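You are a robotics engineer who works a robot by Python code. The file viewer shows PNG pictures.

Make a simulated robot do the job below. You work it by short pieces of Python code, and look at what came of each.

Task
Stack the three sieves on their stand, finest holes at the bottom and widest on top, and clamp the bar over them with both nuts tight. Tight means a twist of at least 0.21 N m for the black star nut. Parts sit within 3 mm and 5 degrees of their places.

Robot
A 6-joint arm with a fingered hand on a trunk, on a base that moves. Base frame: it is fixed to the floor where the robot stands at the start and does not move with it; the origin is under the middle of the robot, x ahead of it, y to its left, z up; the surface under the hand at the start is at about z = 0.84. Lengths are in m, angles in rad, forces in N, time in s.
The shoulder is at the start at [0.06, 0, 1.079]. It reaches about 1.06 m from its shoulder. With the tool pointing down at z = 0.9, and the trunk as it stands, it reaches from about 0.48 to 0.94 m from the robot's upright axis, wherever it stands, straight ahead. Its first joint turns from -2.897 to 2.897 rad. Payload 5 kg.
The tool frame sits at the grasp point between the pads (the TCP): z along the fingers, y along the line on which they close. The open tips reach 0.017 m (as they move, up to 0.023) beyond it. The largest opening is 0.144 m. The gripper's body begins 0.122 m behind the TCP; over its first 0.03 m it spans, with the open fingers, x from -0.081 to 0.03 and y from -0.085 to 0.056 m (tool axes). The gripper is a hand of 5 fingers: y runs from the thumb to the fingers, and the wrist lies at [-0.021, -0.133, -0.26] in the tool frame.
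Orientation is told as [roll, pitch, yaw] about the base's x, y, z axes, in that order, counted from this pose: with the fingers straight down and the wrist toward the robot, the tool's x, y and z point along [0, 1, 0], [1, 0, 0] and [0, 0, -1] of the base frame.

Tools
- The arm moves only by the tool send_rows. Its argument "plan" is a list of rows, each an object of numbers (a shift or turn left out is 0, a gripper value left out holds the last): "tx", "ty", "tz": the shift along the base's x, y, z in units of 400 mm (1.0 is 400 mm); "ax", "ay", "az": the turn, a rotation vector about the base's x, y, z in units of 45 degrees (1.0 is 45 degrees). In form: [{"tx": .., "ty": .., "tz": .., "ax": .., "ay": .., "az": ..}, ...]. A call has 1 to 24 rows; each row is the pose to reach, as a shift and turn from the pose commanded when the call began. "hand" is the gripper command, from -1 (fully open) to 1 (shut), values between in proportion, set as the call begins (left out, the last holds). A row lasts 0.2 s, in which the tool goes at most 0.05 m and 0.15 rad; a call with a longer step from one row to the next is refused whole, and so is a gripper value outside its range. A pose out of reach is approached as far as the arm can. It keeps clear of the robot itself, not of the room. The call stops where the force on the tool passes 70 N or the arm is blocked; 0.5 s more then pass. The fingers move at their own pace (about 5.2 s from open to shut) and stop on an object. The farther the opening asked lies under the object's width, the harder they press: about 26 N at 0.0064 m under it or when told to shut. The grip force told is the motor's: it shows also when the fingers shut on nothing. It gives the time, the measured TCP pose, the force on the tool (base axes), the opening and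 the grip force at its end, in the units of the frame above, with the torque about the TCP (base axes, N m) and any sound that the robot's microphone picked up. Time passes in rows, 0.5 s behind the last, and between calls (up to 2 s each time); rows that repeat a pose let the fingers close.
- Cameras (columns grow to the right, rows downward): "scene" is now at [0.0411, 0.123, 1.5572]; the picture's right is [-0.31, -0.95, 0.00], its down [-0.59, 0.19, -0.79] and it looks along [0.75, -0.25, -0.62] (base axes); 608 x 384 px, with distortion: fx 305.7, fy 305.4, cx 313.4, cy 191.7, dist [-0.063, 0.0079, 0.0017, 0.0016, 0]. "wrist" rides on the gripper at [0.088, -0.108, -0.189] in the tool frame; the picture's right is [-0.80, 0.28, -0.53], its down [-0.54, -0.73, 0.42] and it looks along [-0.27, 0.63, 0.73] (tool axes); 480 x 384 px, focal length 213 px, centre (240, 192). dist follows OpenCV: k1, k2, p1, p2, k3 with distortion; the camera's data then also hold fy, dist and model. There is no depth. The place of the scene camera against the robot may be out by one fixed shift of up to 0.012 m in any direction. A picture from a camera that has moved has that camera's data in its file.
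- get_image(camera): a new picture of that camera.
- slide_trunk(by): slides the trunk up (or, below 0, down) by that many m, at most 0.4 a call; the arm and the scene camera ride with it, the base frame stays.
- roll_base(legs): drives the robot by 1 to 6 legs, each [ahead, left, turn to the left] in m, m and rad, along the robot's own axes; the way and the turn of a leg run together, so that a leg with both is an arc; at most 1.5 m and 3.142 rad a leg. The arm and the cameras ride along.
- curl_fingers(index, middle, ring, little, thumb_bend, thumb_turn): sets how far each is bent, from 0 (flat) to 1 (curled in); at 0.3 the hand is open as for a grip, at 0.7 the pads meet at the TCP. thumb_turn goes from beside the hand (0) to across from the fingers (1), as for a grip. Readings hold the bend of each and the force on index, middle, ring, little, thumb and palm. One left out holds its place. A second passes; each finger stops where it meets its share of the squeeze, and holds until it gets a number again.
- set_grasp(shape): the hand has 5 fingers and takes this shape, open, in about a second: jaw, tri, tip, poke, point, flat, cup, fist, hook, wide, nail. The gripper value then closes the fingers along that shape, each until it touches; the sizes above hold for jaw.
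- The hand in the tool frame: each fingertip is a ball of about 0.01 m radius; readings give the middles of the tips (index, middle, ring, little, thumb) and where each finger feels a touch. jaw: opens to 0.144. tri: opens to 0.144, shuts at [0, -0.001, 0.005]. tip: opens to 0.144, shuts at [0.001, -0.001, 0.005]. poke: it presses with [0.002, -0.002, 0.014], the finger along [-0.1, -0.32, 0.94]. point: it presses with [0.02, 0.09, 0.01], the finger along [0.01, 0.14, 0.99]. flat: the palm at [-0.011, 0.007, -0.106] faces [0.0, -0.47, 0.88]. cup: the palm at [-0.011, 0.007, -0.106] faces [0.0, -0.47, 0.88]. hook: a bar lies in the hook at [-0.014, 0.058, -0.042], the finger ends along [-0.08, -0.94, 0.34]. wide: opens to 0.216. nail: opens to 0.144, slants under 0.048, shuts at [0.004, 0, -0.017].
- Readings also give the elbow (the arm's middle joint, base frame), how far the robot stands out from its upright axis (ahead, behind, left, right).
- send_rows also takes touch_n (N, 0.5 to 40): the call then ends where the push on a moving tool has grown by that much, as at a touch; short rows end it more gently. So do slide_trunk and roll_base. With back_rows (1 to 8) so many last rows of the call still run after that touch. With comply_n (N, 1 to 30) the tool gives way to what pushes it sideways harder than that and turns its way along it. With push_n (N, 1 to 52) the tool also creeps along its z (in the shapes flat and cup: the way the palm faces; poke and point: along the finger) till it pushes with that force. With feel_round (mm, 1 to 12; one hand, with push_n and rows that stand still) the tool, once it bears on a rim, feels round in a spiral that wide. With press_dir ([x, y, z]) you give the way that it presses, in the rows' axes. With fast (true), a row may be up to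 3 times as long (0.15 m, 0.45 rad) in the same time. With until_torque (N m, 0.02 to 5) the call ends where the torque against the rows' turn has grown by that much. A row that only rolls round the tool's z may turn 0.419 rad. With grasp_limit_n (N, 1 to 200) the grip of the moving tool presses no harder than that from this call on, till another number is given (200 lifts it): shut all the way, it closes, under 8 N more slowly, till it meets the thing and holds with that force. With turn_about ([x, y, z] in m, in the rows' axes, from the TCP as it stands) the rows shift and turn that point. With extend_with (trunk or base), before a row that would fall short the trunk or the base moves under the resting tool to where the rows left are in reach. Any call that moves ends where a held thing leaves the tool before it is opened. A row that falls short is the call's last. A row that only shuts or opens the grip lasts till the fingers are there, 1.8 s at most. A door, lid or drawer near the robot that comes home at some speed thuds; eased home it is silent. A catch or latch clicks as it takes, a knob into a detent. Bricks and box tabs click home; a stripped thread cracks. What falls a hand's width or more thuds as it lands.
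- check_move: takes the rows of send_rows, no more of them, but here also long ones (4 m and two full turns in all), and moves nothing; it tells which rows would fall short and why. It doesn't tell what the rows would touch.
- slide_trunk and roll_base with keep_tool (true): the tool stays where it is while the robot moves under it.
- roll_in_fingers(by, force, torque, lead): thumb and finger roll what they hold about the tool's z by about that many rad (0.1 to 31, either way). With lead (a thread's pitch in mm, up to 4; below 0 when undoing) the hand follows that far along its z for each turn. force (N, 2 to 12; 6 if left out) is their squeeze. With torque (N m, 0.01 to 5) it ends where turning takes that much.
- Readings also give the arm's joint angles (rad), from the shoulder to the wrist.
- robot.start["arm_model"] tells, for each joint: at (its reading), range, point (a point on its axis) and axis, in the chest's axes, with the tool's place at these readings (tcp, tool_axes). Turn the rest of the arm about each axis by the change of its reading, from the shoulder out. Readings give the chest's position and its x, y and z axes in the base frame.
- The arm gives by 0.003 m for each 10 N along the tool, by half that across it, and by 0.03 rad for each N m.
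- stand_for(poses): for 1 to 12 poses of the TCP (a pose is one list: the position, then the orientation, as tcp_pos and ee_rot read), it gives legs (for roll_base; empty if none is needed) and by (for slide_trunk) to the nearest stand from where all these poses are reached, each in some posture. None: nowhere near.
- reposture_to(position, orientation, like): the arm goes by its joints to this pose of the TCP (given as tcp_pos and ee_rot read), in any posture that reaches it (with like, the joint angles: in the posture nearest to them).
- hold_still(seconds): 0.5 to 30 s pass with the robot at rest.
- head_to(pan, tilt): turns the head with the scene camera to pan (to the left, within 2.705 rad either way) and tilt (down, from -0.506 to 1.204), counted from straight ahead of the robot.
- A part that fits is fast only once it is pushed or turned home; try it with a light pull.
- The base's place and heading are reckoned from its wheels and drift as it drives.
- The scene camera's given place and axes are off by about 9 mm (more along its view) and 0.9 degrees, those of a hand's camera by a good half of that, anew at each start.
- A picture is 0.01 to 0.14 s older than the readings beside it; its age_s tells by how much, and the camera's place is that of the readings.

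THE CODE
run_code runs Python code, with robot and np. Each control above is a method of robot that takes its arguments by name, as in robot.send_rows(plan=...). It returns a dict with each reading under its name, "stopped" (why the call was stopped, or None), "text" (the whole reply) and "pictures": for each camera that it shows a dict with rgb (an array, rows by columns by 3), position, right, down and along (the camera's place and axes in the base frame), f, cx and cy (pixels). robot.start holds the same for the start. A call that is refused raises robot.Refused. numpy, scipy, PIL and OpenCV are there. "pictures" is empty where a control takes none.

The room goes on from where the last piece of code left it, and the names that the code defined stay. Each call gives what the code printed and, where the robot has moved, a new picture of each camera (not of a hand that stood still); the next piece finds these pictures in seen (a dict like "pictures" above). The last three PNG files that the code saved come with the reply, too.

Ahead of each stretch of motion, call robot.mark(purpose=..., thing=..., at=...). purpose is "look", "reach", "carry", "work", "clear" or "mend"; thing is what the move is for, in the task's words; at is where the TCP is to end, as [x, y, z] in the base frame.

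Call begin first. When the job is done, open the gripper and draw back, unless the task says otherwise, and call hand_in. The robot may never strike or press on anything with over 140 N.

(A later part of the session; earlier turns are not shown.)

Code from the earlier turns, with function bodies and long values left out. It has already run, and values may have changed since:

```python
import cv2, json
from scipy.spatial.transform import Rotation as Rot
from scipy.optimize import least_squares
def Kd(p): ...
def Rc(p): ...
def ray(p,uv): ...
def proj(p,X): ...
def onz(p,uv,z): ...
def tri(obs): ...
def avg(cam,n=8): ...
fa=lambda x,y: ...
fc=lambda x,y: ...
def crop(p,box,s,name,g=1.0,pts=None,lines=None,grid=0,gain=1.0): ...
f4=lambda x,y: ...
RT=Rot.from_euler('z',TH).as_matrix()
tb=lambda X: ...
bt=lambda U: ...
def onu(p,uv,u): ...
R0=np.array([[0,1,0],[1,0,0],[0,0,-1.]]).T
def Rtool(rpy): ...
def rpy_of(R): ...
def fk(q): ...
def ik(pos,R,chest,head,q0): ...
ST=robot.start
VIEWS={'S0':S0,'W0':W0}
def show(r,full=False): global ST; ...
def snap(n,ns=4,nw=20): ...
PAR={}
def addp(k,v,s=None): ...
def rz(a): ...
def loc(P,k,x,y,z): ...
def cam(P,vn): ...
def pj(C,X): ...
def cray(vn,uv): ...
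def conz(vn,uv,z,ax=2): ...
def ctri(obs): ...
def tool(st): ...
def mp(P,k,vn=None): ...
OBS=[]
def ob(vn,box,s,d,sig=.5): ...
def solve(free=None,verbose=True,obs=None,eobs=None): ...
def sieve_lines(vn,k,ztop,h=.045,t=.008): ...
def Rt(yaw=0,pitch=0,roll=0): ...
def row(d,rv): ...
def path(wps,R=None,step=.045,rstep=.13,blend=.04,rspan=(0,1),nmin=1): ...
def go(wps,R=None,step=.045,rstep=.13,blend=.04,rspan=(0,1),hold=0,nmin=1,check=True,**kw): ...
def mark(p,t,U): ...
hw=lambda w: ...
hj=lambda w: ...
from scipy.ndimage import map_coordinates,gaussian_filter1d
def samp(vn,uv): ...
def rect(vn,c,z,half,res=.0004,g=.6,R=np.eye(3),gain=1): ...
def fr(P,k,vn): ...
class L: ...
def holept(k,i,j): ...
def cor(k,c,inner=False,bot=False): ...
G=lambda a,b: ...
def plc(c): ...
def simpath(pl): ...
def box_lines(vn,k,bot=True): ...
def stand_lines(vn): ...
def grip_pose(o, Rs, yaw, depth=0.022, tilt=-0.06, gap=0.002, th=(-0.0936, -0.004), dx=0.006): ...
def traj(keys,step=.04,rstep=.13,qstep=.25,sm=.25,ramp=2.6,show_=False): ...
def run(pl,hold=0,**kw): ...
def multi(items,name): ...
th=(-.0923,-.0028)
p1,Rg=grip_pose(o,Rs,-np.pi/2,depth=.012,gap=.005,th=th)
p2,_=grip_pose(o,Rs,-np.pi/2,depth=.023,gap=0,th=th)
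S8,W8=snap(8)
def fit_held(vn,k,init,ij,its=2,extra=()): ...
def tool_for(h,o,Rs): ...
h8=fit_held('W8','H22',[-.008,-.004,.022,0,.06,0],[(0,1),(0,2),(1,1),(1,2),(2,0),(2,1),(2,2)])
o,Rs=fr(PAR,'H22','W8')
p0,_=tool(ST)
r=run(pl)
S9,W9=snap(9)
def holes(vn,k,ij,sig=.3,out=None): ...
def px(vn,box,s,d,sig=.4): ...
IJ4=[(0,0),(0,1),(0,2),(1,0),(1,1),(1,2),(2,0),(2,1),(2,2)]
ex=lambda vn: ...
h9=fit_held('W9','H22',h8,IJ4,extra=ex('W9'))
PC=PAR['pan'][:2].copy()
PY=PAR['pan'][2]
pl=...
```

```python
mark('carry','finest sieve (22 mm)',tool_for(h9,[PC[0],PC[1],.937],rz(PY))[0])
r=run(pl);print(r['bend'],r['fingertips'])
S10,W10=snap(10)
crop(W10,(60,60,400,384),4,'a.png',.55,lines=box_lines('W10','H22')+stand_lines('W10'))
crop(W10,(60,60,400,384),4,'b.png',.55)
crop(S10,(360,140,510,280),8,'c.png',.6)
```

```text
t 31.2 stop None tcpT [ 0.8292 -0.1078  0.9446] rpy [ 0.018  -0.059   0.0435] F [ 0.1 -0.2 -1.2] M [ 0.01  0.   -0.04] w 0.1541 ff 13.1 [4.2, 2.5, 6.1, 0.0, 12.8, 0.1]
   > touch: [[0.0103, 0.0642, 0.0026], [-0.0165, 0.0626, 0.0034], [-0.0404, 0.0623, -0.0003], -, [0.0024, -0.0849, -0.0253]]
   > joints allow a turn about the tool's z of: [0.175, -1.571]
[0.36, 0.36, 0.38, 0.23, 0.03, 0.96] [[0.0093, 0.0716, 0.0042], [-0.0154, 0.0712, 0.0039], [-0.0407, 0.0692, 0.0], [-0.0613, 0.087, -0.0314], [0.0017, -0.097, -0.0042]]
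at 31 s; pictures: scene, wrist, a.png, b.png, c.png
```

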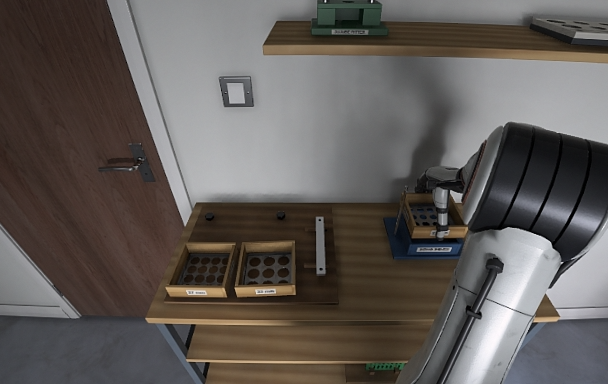

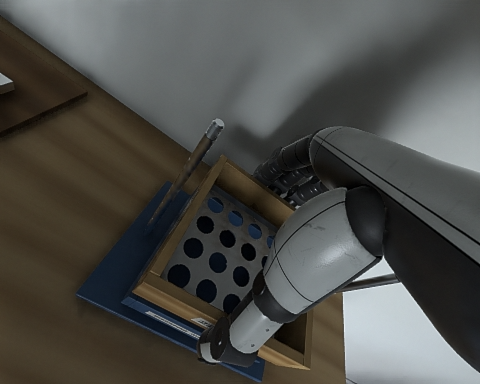

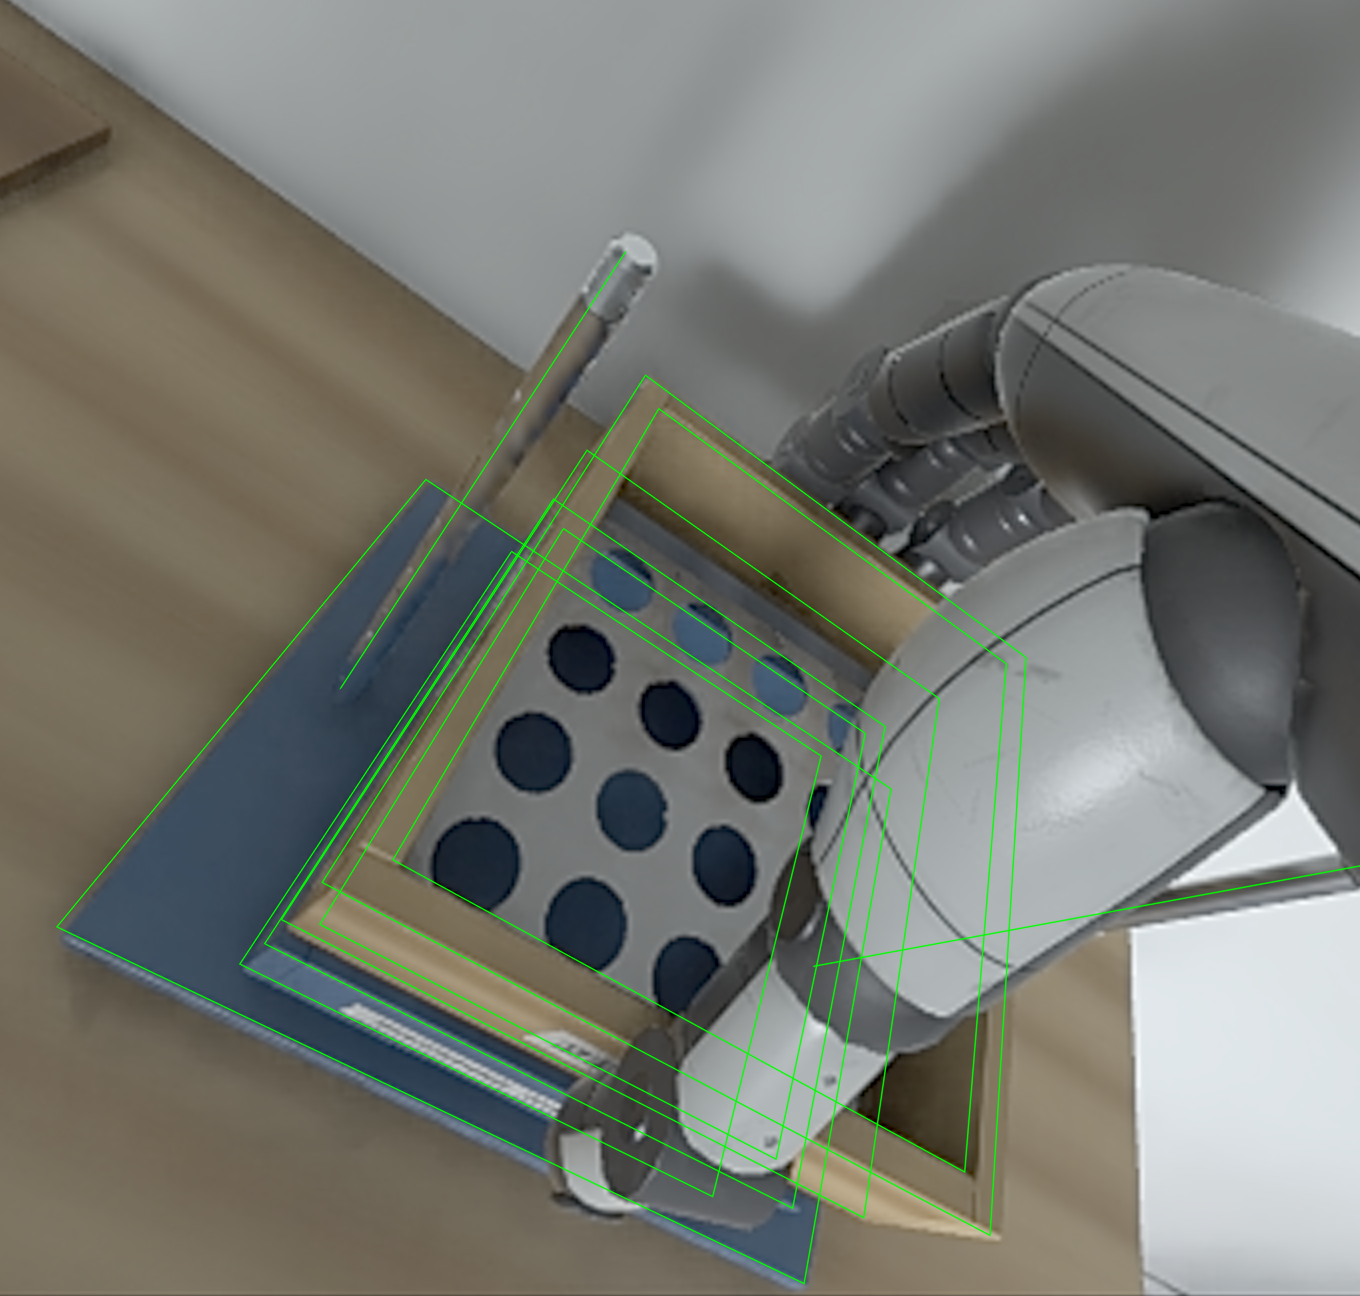

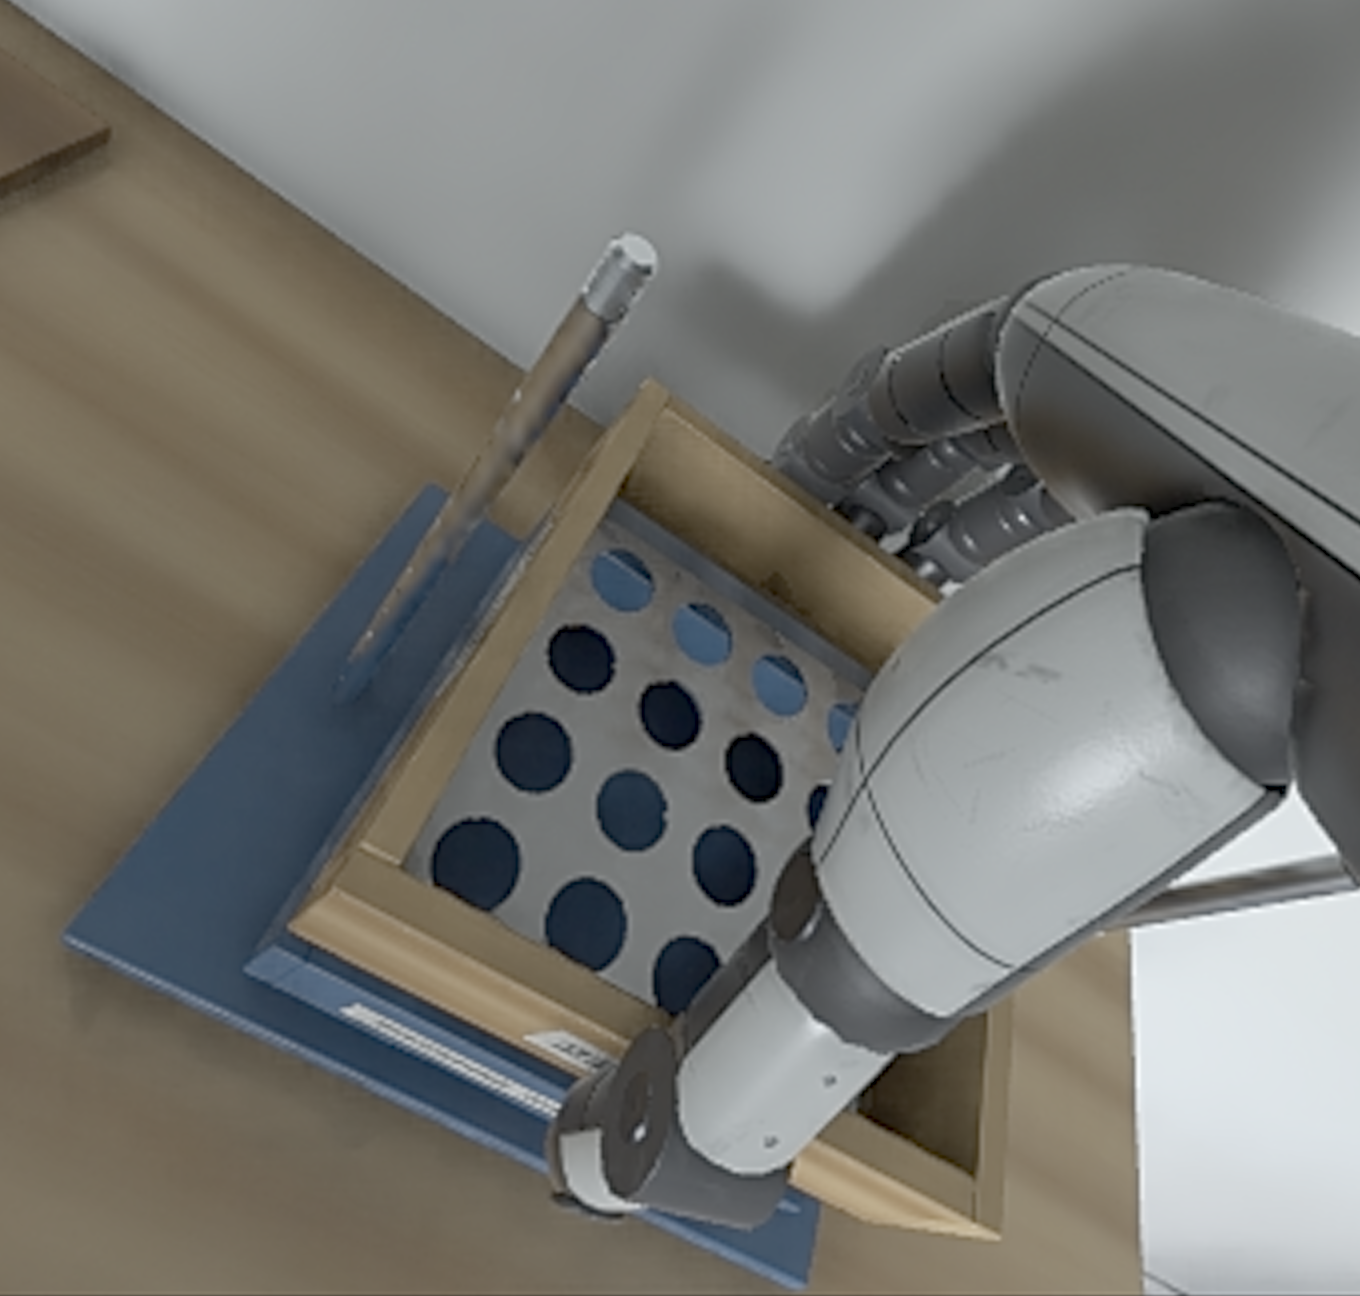

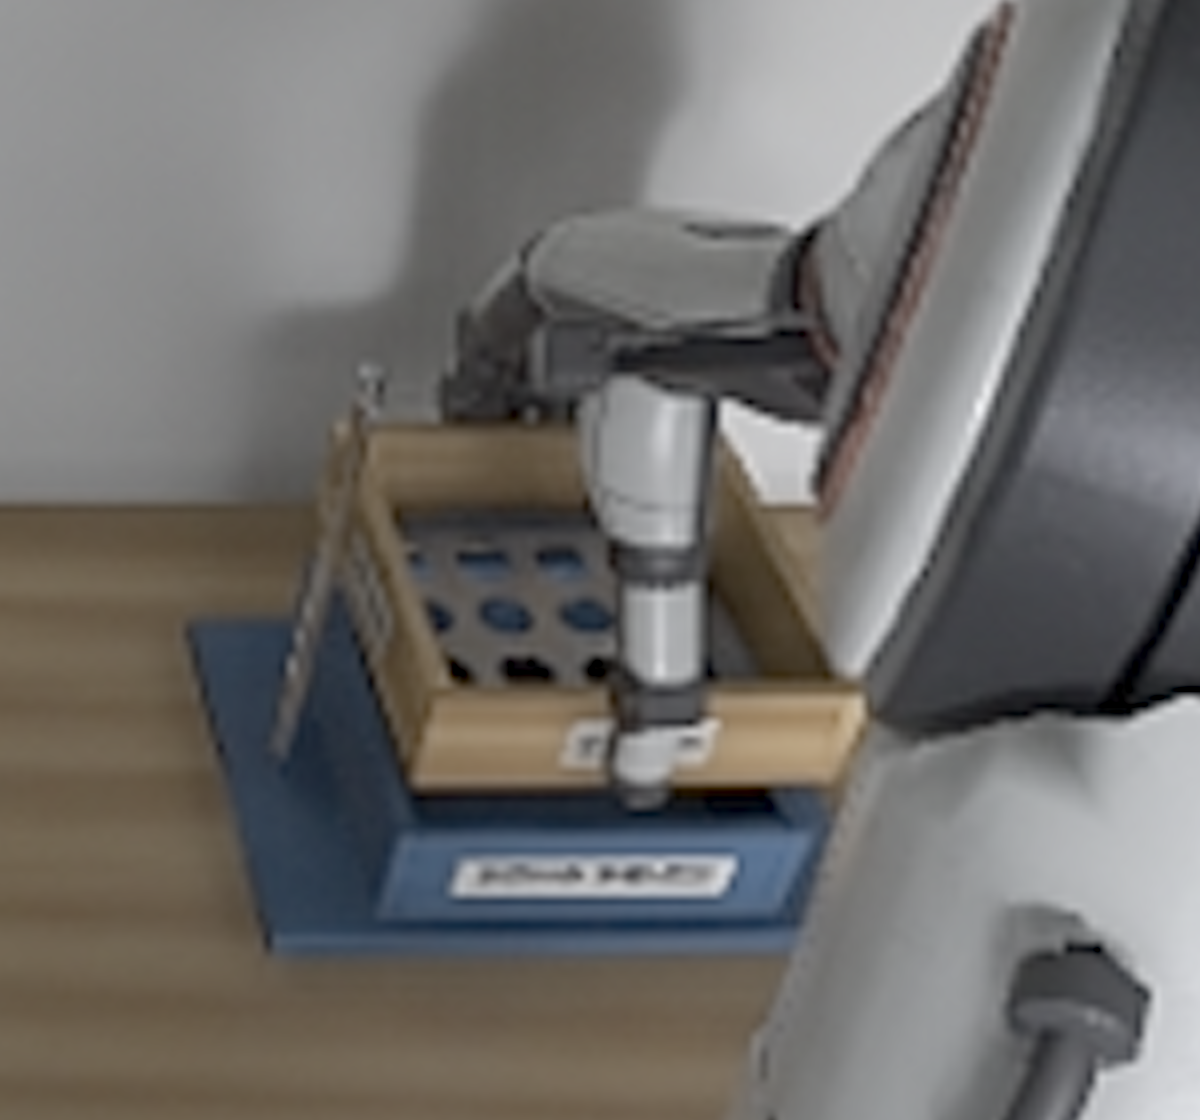

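```python
ref=None
for v in VIEWS:
    if v[0]=='W':
        p=VIEWS[v];t,R=tool(p['st']);Rr=Rc(p)@RT@R
        if ref is None: ref=Rr
        print(v,R.T@(tb(p['position'])-t),Rot.from_matrix(Rr@ref.T).as_rotvec(),p['f'],p['cx'],p['cy'])
for v in VIEWS:
    if v[0]=='S': p=VIEWS[v];print(v,p['position'],p['along'],p['right'])
for i in range(3):
    p=robot.get_image(camera='wrist')['pictures']['wrist'];print(p['position'],p['along'],p['age_s'])
print(seen['wrist']['position'],seen['wrist']['along'])
```

```text
W0 [ 0.0846 -0.1089 -0.1896] [0. 0. 0.] 213.2 240.0 192.0
W1 [ 0.0877 -0.1094 -0.1889] [-0.0004 -0.0019 -0.0022] 213.2 240.0 192.0
W2 [ 0.0877 -0.1081 -0.188 ] [ 0.0021  0.0016 -0.0036] 213.2 240.0 192.0
W3 [ 0.0878 -0.1096 -0.1876] [ 0.0013  0.001  -0.0039] 213.2 240.0 192.0
W4 [ 0.0874 -0.1079 -0.1885] [ 0.0019  0.0014 -0.0012] 213.2 240.0 192.0
W5 [ 0.0874 -0.1073 -0.1892] [ 0.0002 -0.0019 -0.001 ] 213.2 240.0 192.0
W6 [ 0.0874 -0.1073 -0.1892] [ 0.0002 -0.0019 -0.001 ] 213.2 240.0 192.0
W7 [ 0.0892 -0.107  -0.1893] [ 0.0015 -0.0006 -0.0026] 213.2 240.0 192.0
W8 [ 0.0894 -0.1076 -0.1889] [ 0.0012  0.0013 -0.003 ] 213.2 240.0 192.0
W9 [ 0.0868 -0.1074 -0.1882] [ 0.0012  0.0004 -0.0033] 213.2 240.0 192.0
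W10 [ 0.085  -0.1075 -0.1896] [ 0.0014  0.0026 -0.0029] 213.2 240.0 192.0
S0 [0.0411 0.123  1.5572] [ 0.7472 -0.2475 -0.6168] [-0.3142 -0.9494  0.0003]
S1 [0.2285 0.1754 1.5572] [ 0.7472 -0.2472 -0.6169] [-0.3139 -0.9495  0.0004]
S2 [0.23   0.1762 1.5571] [ 0.7467 -0.2475 -0.6174] [-0.3138 -0.9495  0.0011]
S3 [0.2301 0.1763 1.5571] [ 0.7466 -0.2476 -0.6175] [-0.3138 -0.9495  0.0012]
S4 [0.2302 0.1762 1.557 ] [ 0.7466 -0.2475 -0.6175] [-0.3138 -0.9495  0.0011]
S5 [0.2283 0.1741 1.5573] [ 0.7474 -0.2466 -0.617 ] [-0.3137 -0.9495 -0.0005]
S6 [0.2283 0.1741 1.5573] [ 0.7474 -0.2466 -0.617 ] [-0.3137 -0.9495 -0.0005]
S7 [0.2283 0.1752 1.5572] [ 0.7473 -0.2471 -0.6168] [-0.3139 -0.9495  0.0002]
S8 [0.2284 0.1751 1.5572] [ 0.7473 -0.2471 -0.6168] [-0.3139 -0.9495  0.0001]
S9 [0.229  0.1749 1.5572] [ 0.747  -0.247  -0.6172] [-0.3139 -0.9495  0.0002]
S10 [0.2291 0.1737 1.5573] [ 0.747  -0.2466 -0.6174] [-0.3138 -0.9495 -0.0005]
[ 0.6597 -0.2566  1.129 ] [ 0.5707 -0.4293 -0.7001] 0.04
[ 0.6597 -0.2566  1.129 ] [ 0.5707 -0.4293 -0.7001] 0.04
[ 0.6597 -0.2566  1.129 ] [ 0.5707 -0.4293 -0.7001] 0.04
[ 0.6597 -0.2566  1.129 ] [ 0.5707 -0.4293 -0.7001]
at 31 s; pictures: none, as the robot has not moved
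```

```python
def tool_read(st): return tb(st['tcp_pos']),RT.T@Rtool(st['ee_rot'])
def handeye():
    global CT,CR
    a=[];b=[]
    for v in VIEWS:
        if v[0]=='W' and v!='W5':
            p=VIEWS[v];t,R=tool_read(p['st']);a.append(R.T@(tb(p['position'])-t));b.append(Rc(p)@RT@R)
    CR=Rot.from_matrix(b).mean().as_matrix();CT=np.clip(np.mean(a,0),np.array([.088,-.108,-.189])-.0004,np.array([.088,-.108,-.189])+.0004);print(np.mean(a,0),CT,CR)
handeye()
def tool(st):
    if 'cam' not in st: return tool_read(st)
    c,Rcam=st['cam'];R=Rcam.T@CR;return c-R@CT,R
for v in list(VIEWS):
    if v[0]=='W':
        p=VIEWS[v];st=dict(p['st']);st['cam']=(tb(p['position']),Rc(p)@RT);p['st']=VIEWS['S'+v[1:]]['st']=st
    VIEWS[v].pop('tool',None)
ST['cam']=W10['st']['cam']
def show(r,full=False):
    global ST
    ST=r;p=robot.get_image(camera='wrist')['pictures']['wrist'];r['cam']=(tb(p['position']),Rc(p)@RT);t,R=tool(r)
    print('t',r.get('clock'),'stop',r['stopped'],'tcp',t,'rpy',rpy_of(R),'(read',tb(r['tcp_pos']),') F',tb(r['contact_force']).round(1),'M',tb(r['moment']).round(2),'w',r['grip_width'],'ff',r['finger_force'],r['finger forces'])
    for l in r['text'].split('\n'):
        if full or l.split(':')[0] not in robot.start: print('   >',l)
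def fr(P,k,vn):
    o=P[k]
    if k[0]=='H':
        p=VIEWS[vn]
        if 'tool' not in p: p['tool']=tool(p['st'])
        t,R=p['tool'];R=R@R0.T
        return t+R@o[:3],R@cv2.Rodrigues(o[3:])[0]
    if k[0]=='P': return o[:3],cv2.Rodrigues(o[3:])[0]
    return np.array([o[0],o[1],P[{'s':'zs','p':'zp','b':'zbar'}[k[0]]][0]]),rz(o[2])
for k in list(PAR):
    if k[0]=='e': del PAR[k]
holes('W10','H22',IJ4[3:],.2)
ob('W10',(60,60),4,{cor('H22','FL'):(330,890),cor('H22','FR'):(1002,1241),cor('H22','BL'):(650,376),cor('H22','BL',True):(665,411),cor('H22','FL',True):(402,864),cor('H22','FR',True):(975,1177),cor('H22','FL',False,True):(287,927),'rodLt':(635,251),plc('FL'):(62,934),plc('FR'):(809,1284),plc('BL'):(431,483)},.4)
ob('W9',(60,60),4,{'panBL':(193,78),'panFR':(760,238),cor('pan','FR',True):(739,236),cor('pan','BL',True):(232,89),plc('BL'):(37,216),plc('FR'):(750,283),cor('pan','FL',True):(590,384)},.4)
ob('W8',(60,60),4,{'panBL':(172,313),'panBR':(416,140),'panFR':(733,252),cor('pan','FR',True):(713,254),cor('pan','BR',True):(424,155),plc('BL'):(95,476),plc('FR'):(753,299),'tabBR':(454,61)},.4)
ob('S10',(360,140),8,{cor('H22','FL'):(433,699),cor('H22','FR'):(872,699),cor('H22','FL',False,True):(408,788),cor('H22','FR',False,True):(835,786)},.5)
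solve()
for v in['W10']:
    o,Rs=fr(PAR,'H22',v);print(o,Rot.from_matrix(Rs).as_euler('xyz'))
crop(W10,(60,60,400,384),4,'a.png',.55,lines=box_lines('W10','H22')+stand_lines('W10'))
```

```text
[ 0.0873 -0.1081 -0.1888] [ 0.0876 -0.1081 -0.1888] [[-0.7957  0.2848 -0.5345]
 [-0.5433 -0.7257  0.4221]
 [-0.2676  0.6263  0.7322]]
W10 H22 [10.5833  0.1083] [10.7   0.17]
cost 354.7 n 687
Sr [ 0.0086 -0.0075  0.0007] +- [0.0017 0.0014 0.0007]
St [0.006  0.0043 0.0078] +- [0.0013 0.0015 0.0027]
Wr [-0.0018  0.0016  0.0038] +- [0.0006 0.0006 0.0006]
Wt [-0.0055  0.0009  0.0031] +- [0.0003 0.0003 0.0006]
Sf [-0.0012] +- [0.003]
Wf [-0.0025] +- [0.0011]
b0 [-0.0019  0.0003 -0.0017] +- [0.0005 0.0008 0.001 ]
a [0.0747] +- [0.0001]
zs [0.8986] +- [0.0006]
zp [0.8967] +- [0.0006]
zt [0.8404] +- [0.0017]
zb [0.8529] +- [0.0016]
s22 [ 0.8568  0.4495 -0.0284] +- [0.0002 0.0002 0.0015]
s27 [0.6722 0.5244 0.0039] +- [0.0002 0.0002 0.0017]
s32 [0.6778 0.3535 0.0534] +- [0.0002 0.0002 0.002 ]
pan [ 0.8184 -0.1179  0.0059] +- [0.0002 0.0003 0.0013]
bar [0.7728 0.2097 0.0051] +- [0.0004 0.0003 0.0023]
zbar [0.8717] +- [0.0007]
hd [0.0952] +- [0.0002]
bl [0.1104] +- [0.0004]
bw [0.0121] +- [0.0003]
zrod [1.0468] +- [0.0006]
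zpl [0.8528] +- [0.0007]
nutL [0.8907 0.5722] +- [0.001  0.0005]
nutR [0.8969 0.3377] +- [0.0018 0.0009]
zn [0.8666] +- [0.0016]
tab [ 0.5473  0.9896 -0.4015  0.6466  0.0034] +- [0.0015 0.0016 0.0031 0.0014 0.0011]
brd [0.5912 0.1608 0.6048 0.0105] +- [0.0009 0.0015 0.0025 0.0024]
span [0.1219] +- [0.0001]
dh [0.0468] +- [0.0002]
t [0.008] +- [0.0001]
h [0.0412] +- [0.0009]
pl [0.0839 0.1148] +- [0.0003 0.0003]
P22 [ 0.6639  0.0244  0.9107  0.0046 -0.4005  0.0384] +- [0.0002 0.0002 0.0007 0.0039 0.0034 0.0014]
H22 [-0.011  -0.0055  0.0222 -0.0299  0.058  -0.0419] +- [0.0002 0.0002 0.0006 0.0033 0.003  0.0015]
  res S0 s32BL [1.2 0.4]
  res W0 s32FR [1.7 0.2]
  res W0 s22FR [1.3 0. ]
  res S0 panFL [1.  0.5]
  res S0 rodLt [-0.3 -1.1]
  res S1 s22FR [-1.  1.]
  res W1 s22FR [ 1.  -0.6]
  res W1 barFL [-0.3 -1. ]
  res W2 s27:h03 [-0.4  1.3]
  res W2 s22:BRib [-1.3 -0. ]
  res W2 s22:FLb [-1.2 -0.1]
  res W6 P22:FL [-1.8 -0.1]
  res S6 P22:FL [ 1.  -0.8]
  res W4 s27:h00 [ 0.5 -1.5]
  res W4 s27:h01 [ 0.4 -1.4]
  res W4 s27:h02 [ 0.2 -1.3]
  res W4 s27:h03 [ 0.1 -1.3]
  res W6 rodLt [ 1.3 -0. ]
  res W9 panBL [-0.8 -0.6]
  res W9 pan:FRi [ 0.3 -1.1]
[ 0.8175 -0.1166  0.9665] [-0.0089  0.0006  0.0022]
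at 31 s; pictures: a.png
```

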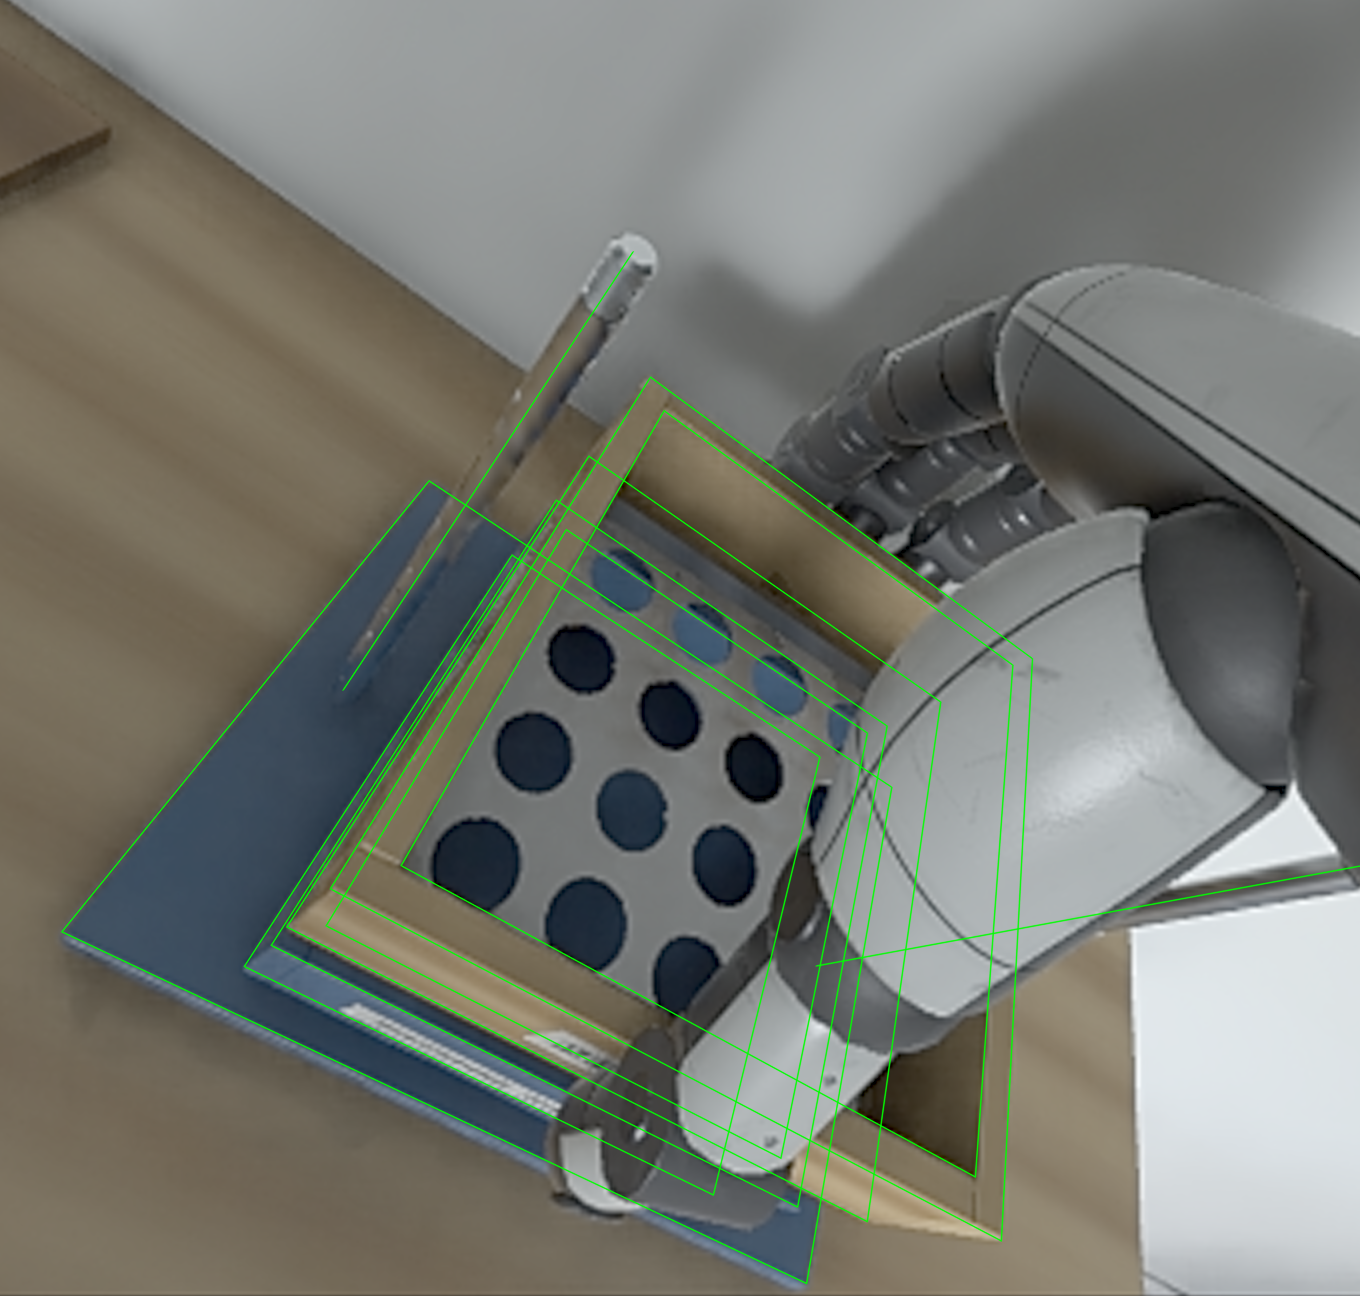

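```python
def vtool(P,vn):
    w='W'+vn[1:];p=VIEWS[w]
    if 'tool' not in p: p['tool']=tool(p['st'])
    t,R=p['tool']
    if 'e'+w in P:
        e=P['e'+w];E=cv2.Rodrigues(e[3:])[0];c=p['st']['cam'][0];t=c+E@(t-c)+e[:3];R=E@R
    return t,R
def fr(P,k,vn):
    o=P[k]
    if k[0]=='H':
        t,R=vtool(P,vn);R=R@R0.T
        return t+R@o[:3],R@cv2.Rodrigues(o[3:])[0]
    if k[0]=='P': return o[:3],cv2.Rodrigues(o[3:])[0]
    return np.array([o[0],o[1],P[{'s':'zs','p':'zp','b':'zbar'}[k[0]]][0]]),rz(o[2])
class TipP:
    def __init__(s,i): s.i=i;s.k='tip';s.name=str(i)
    def __call__(s,P,vn): t,R=vtool(P,vn);return t+R@np.array(VIEWS[vn]['st']['fingertips'][s.i])
    def __repr__(s): return 'tip%d'%s.i
OBS[:]=[(o[0],TipP(int(o[1][3])),o[2],o[3]) if isinstance(o[1],str) and o[1][:3]=='tip' else o for o in OBS]
def adde(v): addp('e'+v,np.zeros(6),[.0006]*3+[.0013]*3)
for v in ['W0','W1','W2','W3','W4','W6','W7','W8','W9','W10']: adde(v)
solve(verbose=['Wr','Wt','Wf','pan','zp','zrod','hd','h','H22','s27','s32','zs','eW10'])
def status(k,v):
    o,Rs=fr(PAR,k,v);print(k,'at',o,'rpy',Rot.from_matrix(Rs).as_euler('xyz'));return o,Rs
status('H22','W10');print(vtool(PAR,'W10')[0],tool(ST)[0],tool_read(ST)[0])
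```

```text
cost 270.8 n 747
Wr [-0.002   0.002   0.0039] +- [0.0011 0.0011 0.0012]
Wt [-0.0058  0.0017  0.0041] +- [0.0005 0.0005 0.001 ]
Wf [-0.002] +- [0.0016]
zs [0.897] +- [0.001]
zp [0.8952] +- [0.001]
s27 [0.6718 0.5239 0.0058] +- [0.0006 0.0006 0.002 ]
s32 [0.6775 0.3529 0.0544] +- [0.0005 0.0005 0.0023]
pan [ 0.8184 -0.118   0.0061] +- [0.0005 0.0006 0.0019]
hd [0.0952] +- [0.0003]
zrod [1.045] +- [0.001]
h [0.041] +- [0.0009]
H22 [-0.0109 -0.006   0.0207 -0.0295  0.0581 -0.0413] +- [0.0005 0.0004 0.001  0.0034 0.0031 0.0019]
eW10 [-0.      0.0005 -0.0006  0.0007 -0.0002 -0.0003] +- [0.0005 0.0005 0.0004 0.0011 0.0012 0.0011]
  res S0 s32BL [1.2 0.2]
  res W0 s32FR [1.7 0.2]
  res W0 s22FR [1.2 0.1]
  res S0 rodLt [-0.5 -1.2]
  res S1 s22FR [-1.   1.1]
  res W1 s22FR [ 1.1 -0.5]
  res W1 barFL [-0.3 -1. ]
  res W2 s22:BRib [-1.2 -0.1]
  res W2 s22:FLb [-1.1 -0.2]
  res W6 P22:FL [-1.5 -0.1]
  res S6 P22:FL [ 1.1 -0.8]
  res W9 panBL [-0.8 -0.3]
  res W9 pan:FRi [ 0.2 -0.9]
  res W9 pan:FLi [-0.5  1. ]
H22 at [ 0.8178 -0.1164  0.9643] rpy [-0.0078  0.0005  0.0025]
[ 0.8295 -0.1095  0.9444] [ 0.8296 -0.11    0.9451] [ 0.8292 -0.1078  0.9446]
at 31 s; pictures: none, as the robot has not moved
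```

```python
_tool=tool
def tool(st): return st['fix'] if 'fix' in st else _tool(st)
ST['fix']=vtool(PAR,'W10')
PC=PAR['pan'][:2].copy();PY=PAR['pan'][2];h=PAR['H22']
pa,Ra=tool_for(h,[*PC,.95],rz(PY));pb,_=tool_for(h,[*PC,.9345],rz(PY))
r=go([pa,pb],Ra,step=.006,blend=.004,rspan=(0,.5),touch_n=3.5)
S11,W11=snap(11);status('H22','W11')
crop(W11,(60,60,400,384),4,'a.png',.55,lines=box_lines('W11','H22')+stand_lines('W11')[3:])
crop(S11,(360,140,510,280),8,'c.png',.6)
```

```text
rows 7 check: every row is in reach
fingertips at the last pose, as now bent (base frame): [[0.822, -0.381, 0.914], [0.814, -0.405, 0.914], [0.805, -0.427, 0.917], [0.815, -0.453, 0.948], [0.657, -0.342, 0.912]]
t 33.3 stop stopped in row 7: the force on the tool changed by as much as was asked; the commanded pose now lies on the row's line, as far along as the tool got tcp [ 0.8291 -0.1122  0.918 ] rpy [ 0.0307 -0.0576  0.0495] (read [ 0.8295 -0.1109  0.9178] ) F [-0.5  0.9 -1.3] M [ 0.01 -0.07 -0.07] w 0.1541 ff 13.0 [4.0, 2.4, 5.9, 0.0, 12.9, 0.0]
   > touch: [[0.0098, 0.0643, 0.002], [-0.0156, 0.0616, 0.0025], [-0.0394, 0.0614, -0.0003], -, [0.0021, -0.0852, -0.0249]]
   > joints allow a turn about the tool's z of: [0.175, -1.571]
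   > stopped in row 7: the force on the tool changed by as much as was asked; the commanded pose now lies on the row's line, as far along as the tool got
H22 at [ 0.8174 -0.1195  0.9378] rpy [0.0023 0.0012 0.0091]
at 33 s; pictures: scene, wrist, a.png, c.png
```

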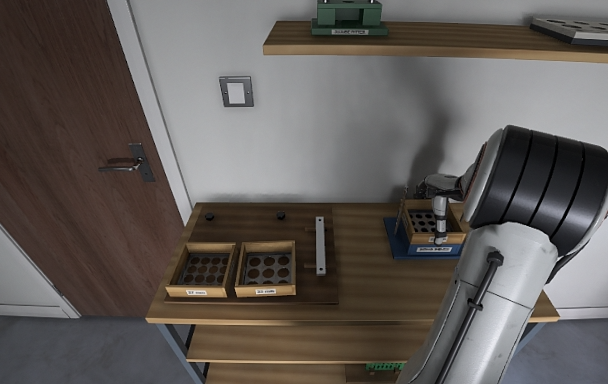

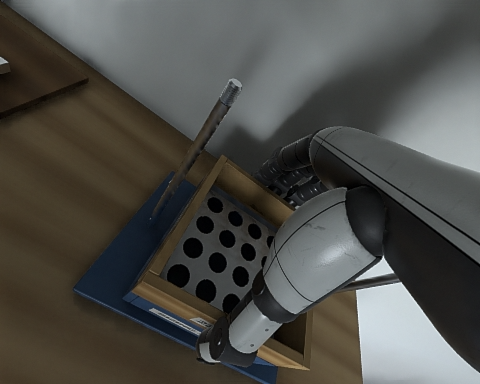

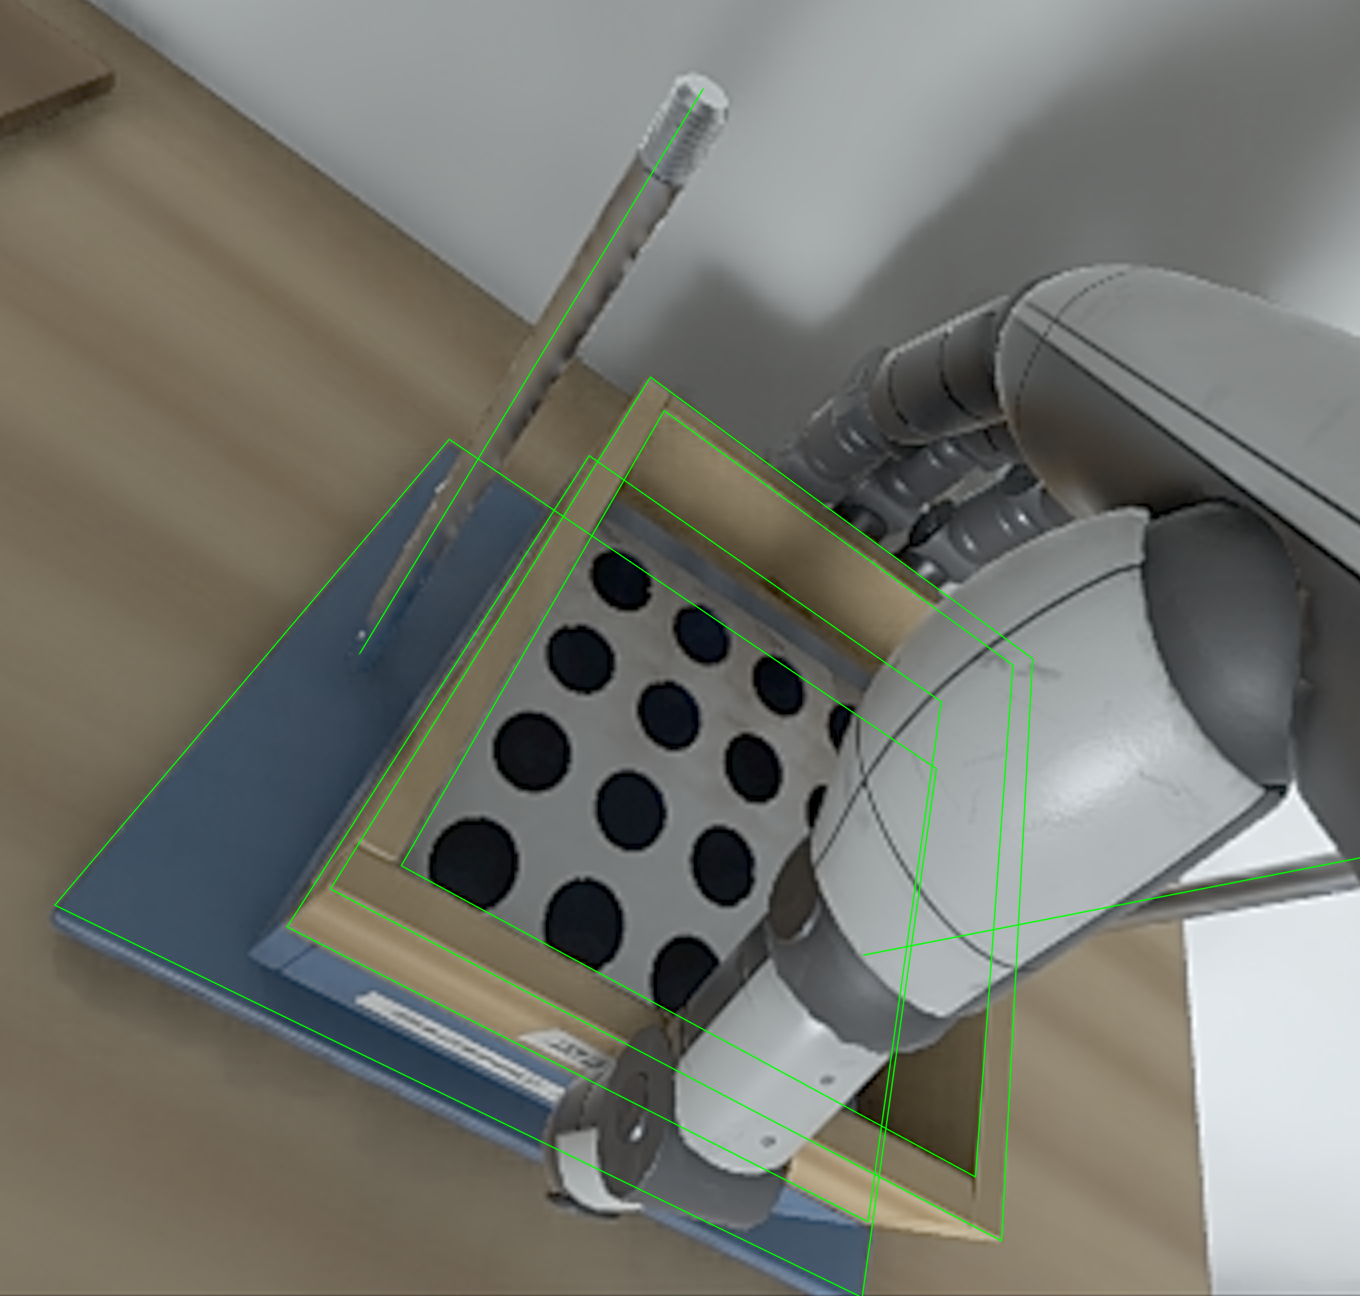

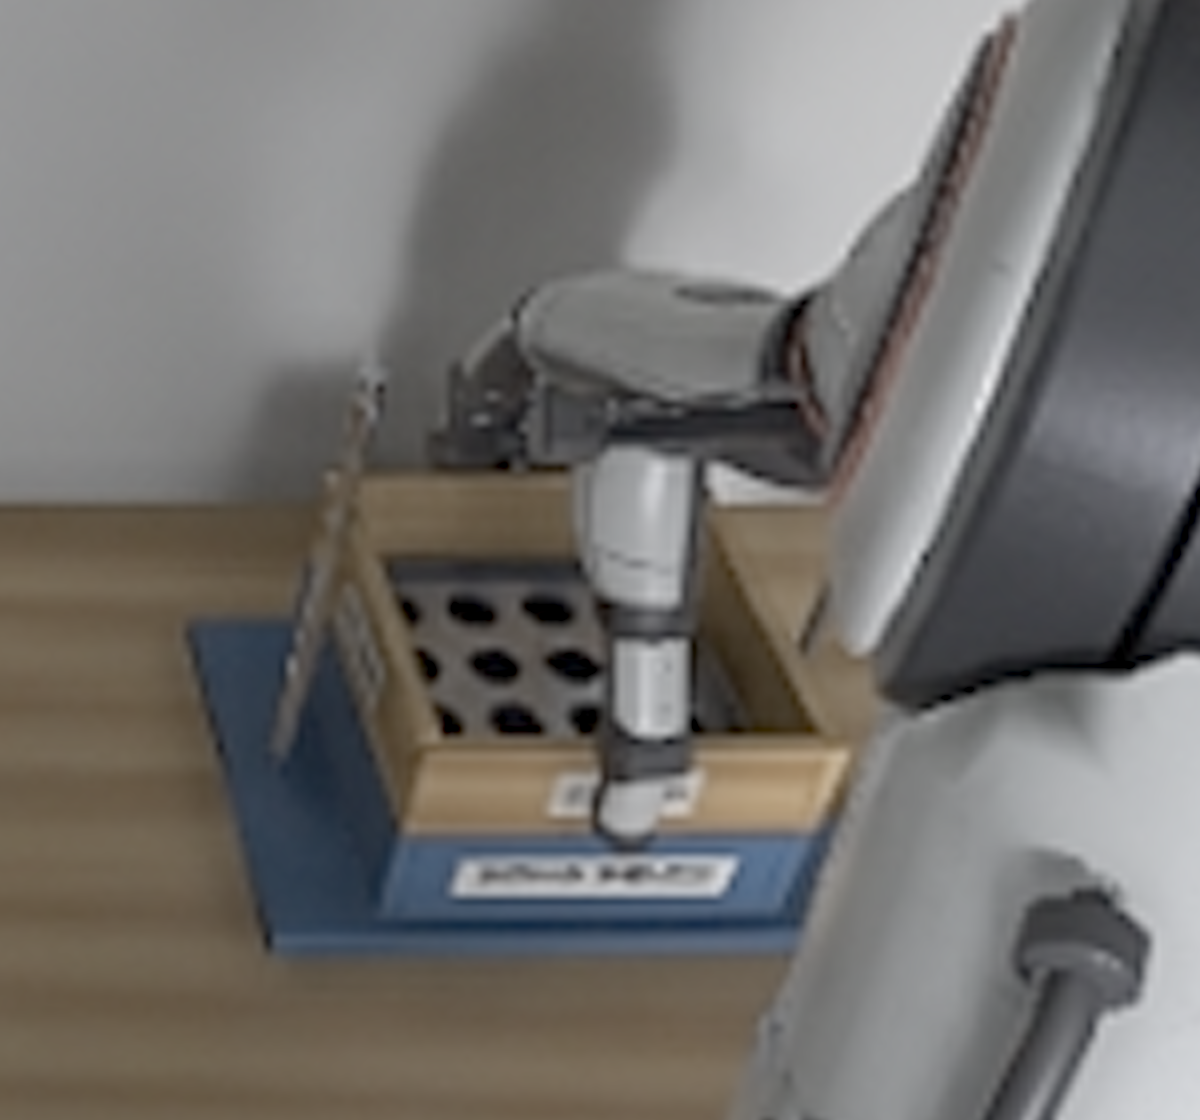

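```python
p0,Rn=tool(ST)
mark('clear','finest sieve (22 mm)',p0+[-.008,0,.06])
r=robot.curl_fingers(index=.27,middle=.27,ring=.27);show(r);print(r['fingertips'])
p0,Rn=tool(ST)
r=go([p0+[-.009,0,.001],p0+[-.009,0,.05],p0+[-.03,0,.065]],None,step=.025,blend=.012)
S12,W12=snap(12)
addp('P22b',[*PC,.9365,0,0,PY])
crop(W12,(60,60,400,384),4,'a.png',.55,lines=box_lines('W12','P22b')[:2]+stand_lines('W12')[3:])
crop(S12,(360,140,510,280),8,'c.png',.6)
```

```text
t 34.5 stop None tcp [ 0.8297 -0.1114  0.9174] rpy [ 0.0315 -0.0556  0.0533] (read [ 0.8292 -0.1119  0.918 ] ) F [-1.3  0.2  0.3] M [0.02 0.02 0.  ] w 0.1644 ff 0.4 [0.0, 0.0, 0.0, 0.0, 1.6, 0.1]
   > mean force: [-1.05, 1.01, 0.06]
   > touch: [-, -, -, -, [0.0017, -0.0851, -0.0248]]
[[0.0107, 0.0816, 0.0032], [-0.0158, 0.0891, 0.0022], [-0.0395, 0.0848, -0.001], [-0.0606, 0.0868, -0.031], [0.003, -0.0978, -0.0052]]
rows 5 check: every row is in reach
fingertips at the last pose, as now bent (base frame): [[0.802, -0.373, 0.985], [0.803, -0.4, 0.984], [0.792, -0.422, 0.988], [0.787, -0.443, 1.017], [0.628, -0.331, 0.982]]
t 36.0 stop None tcp [ 0.7975 -0.1114  0.9831] rpy [ 0.0286 -0.0578  0.0528] (read [ 0.798  -0.1108  0.9833] ) F [ 0.3  0.5 -0.5] M [-0.02 -0.02  0.02] w 0.1688 ff 0.1 [0.1, 0.0, 0.1, 0.0, 0.0, 0.0]
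   > joints allow a turn about the tool's z of: [0.175, -1.571]
at 36 s; pictures: scene, wrist, a.png, c.png
```

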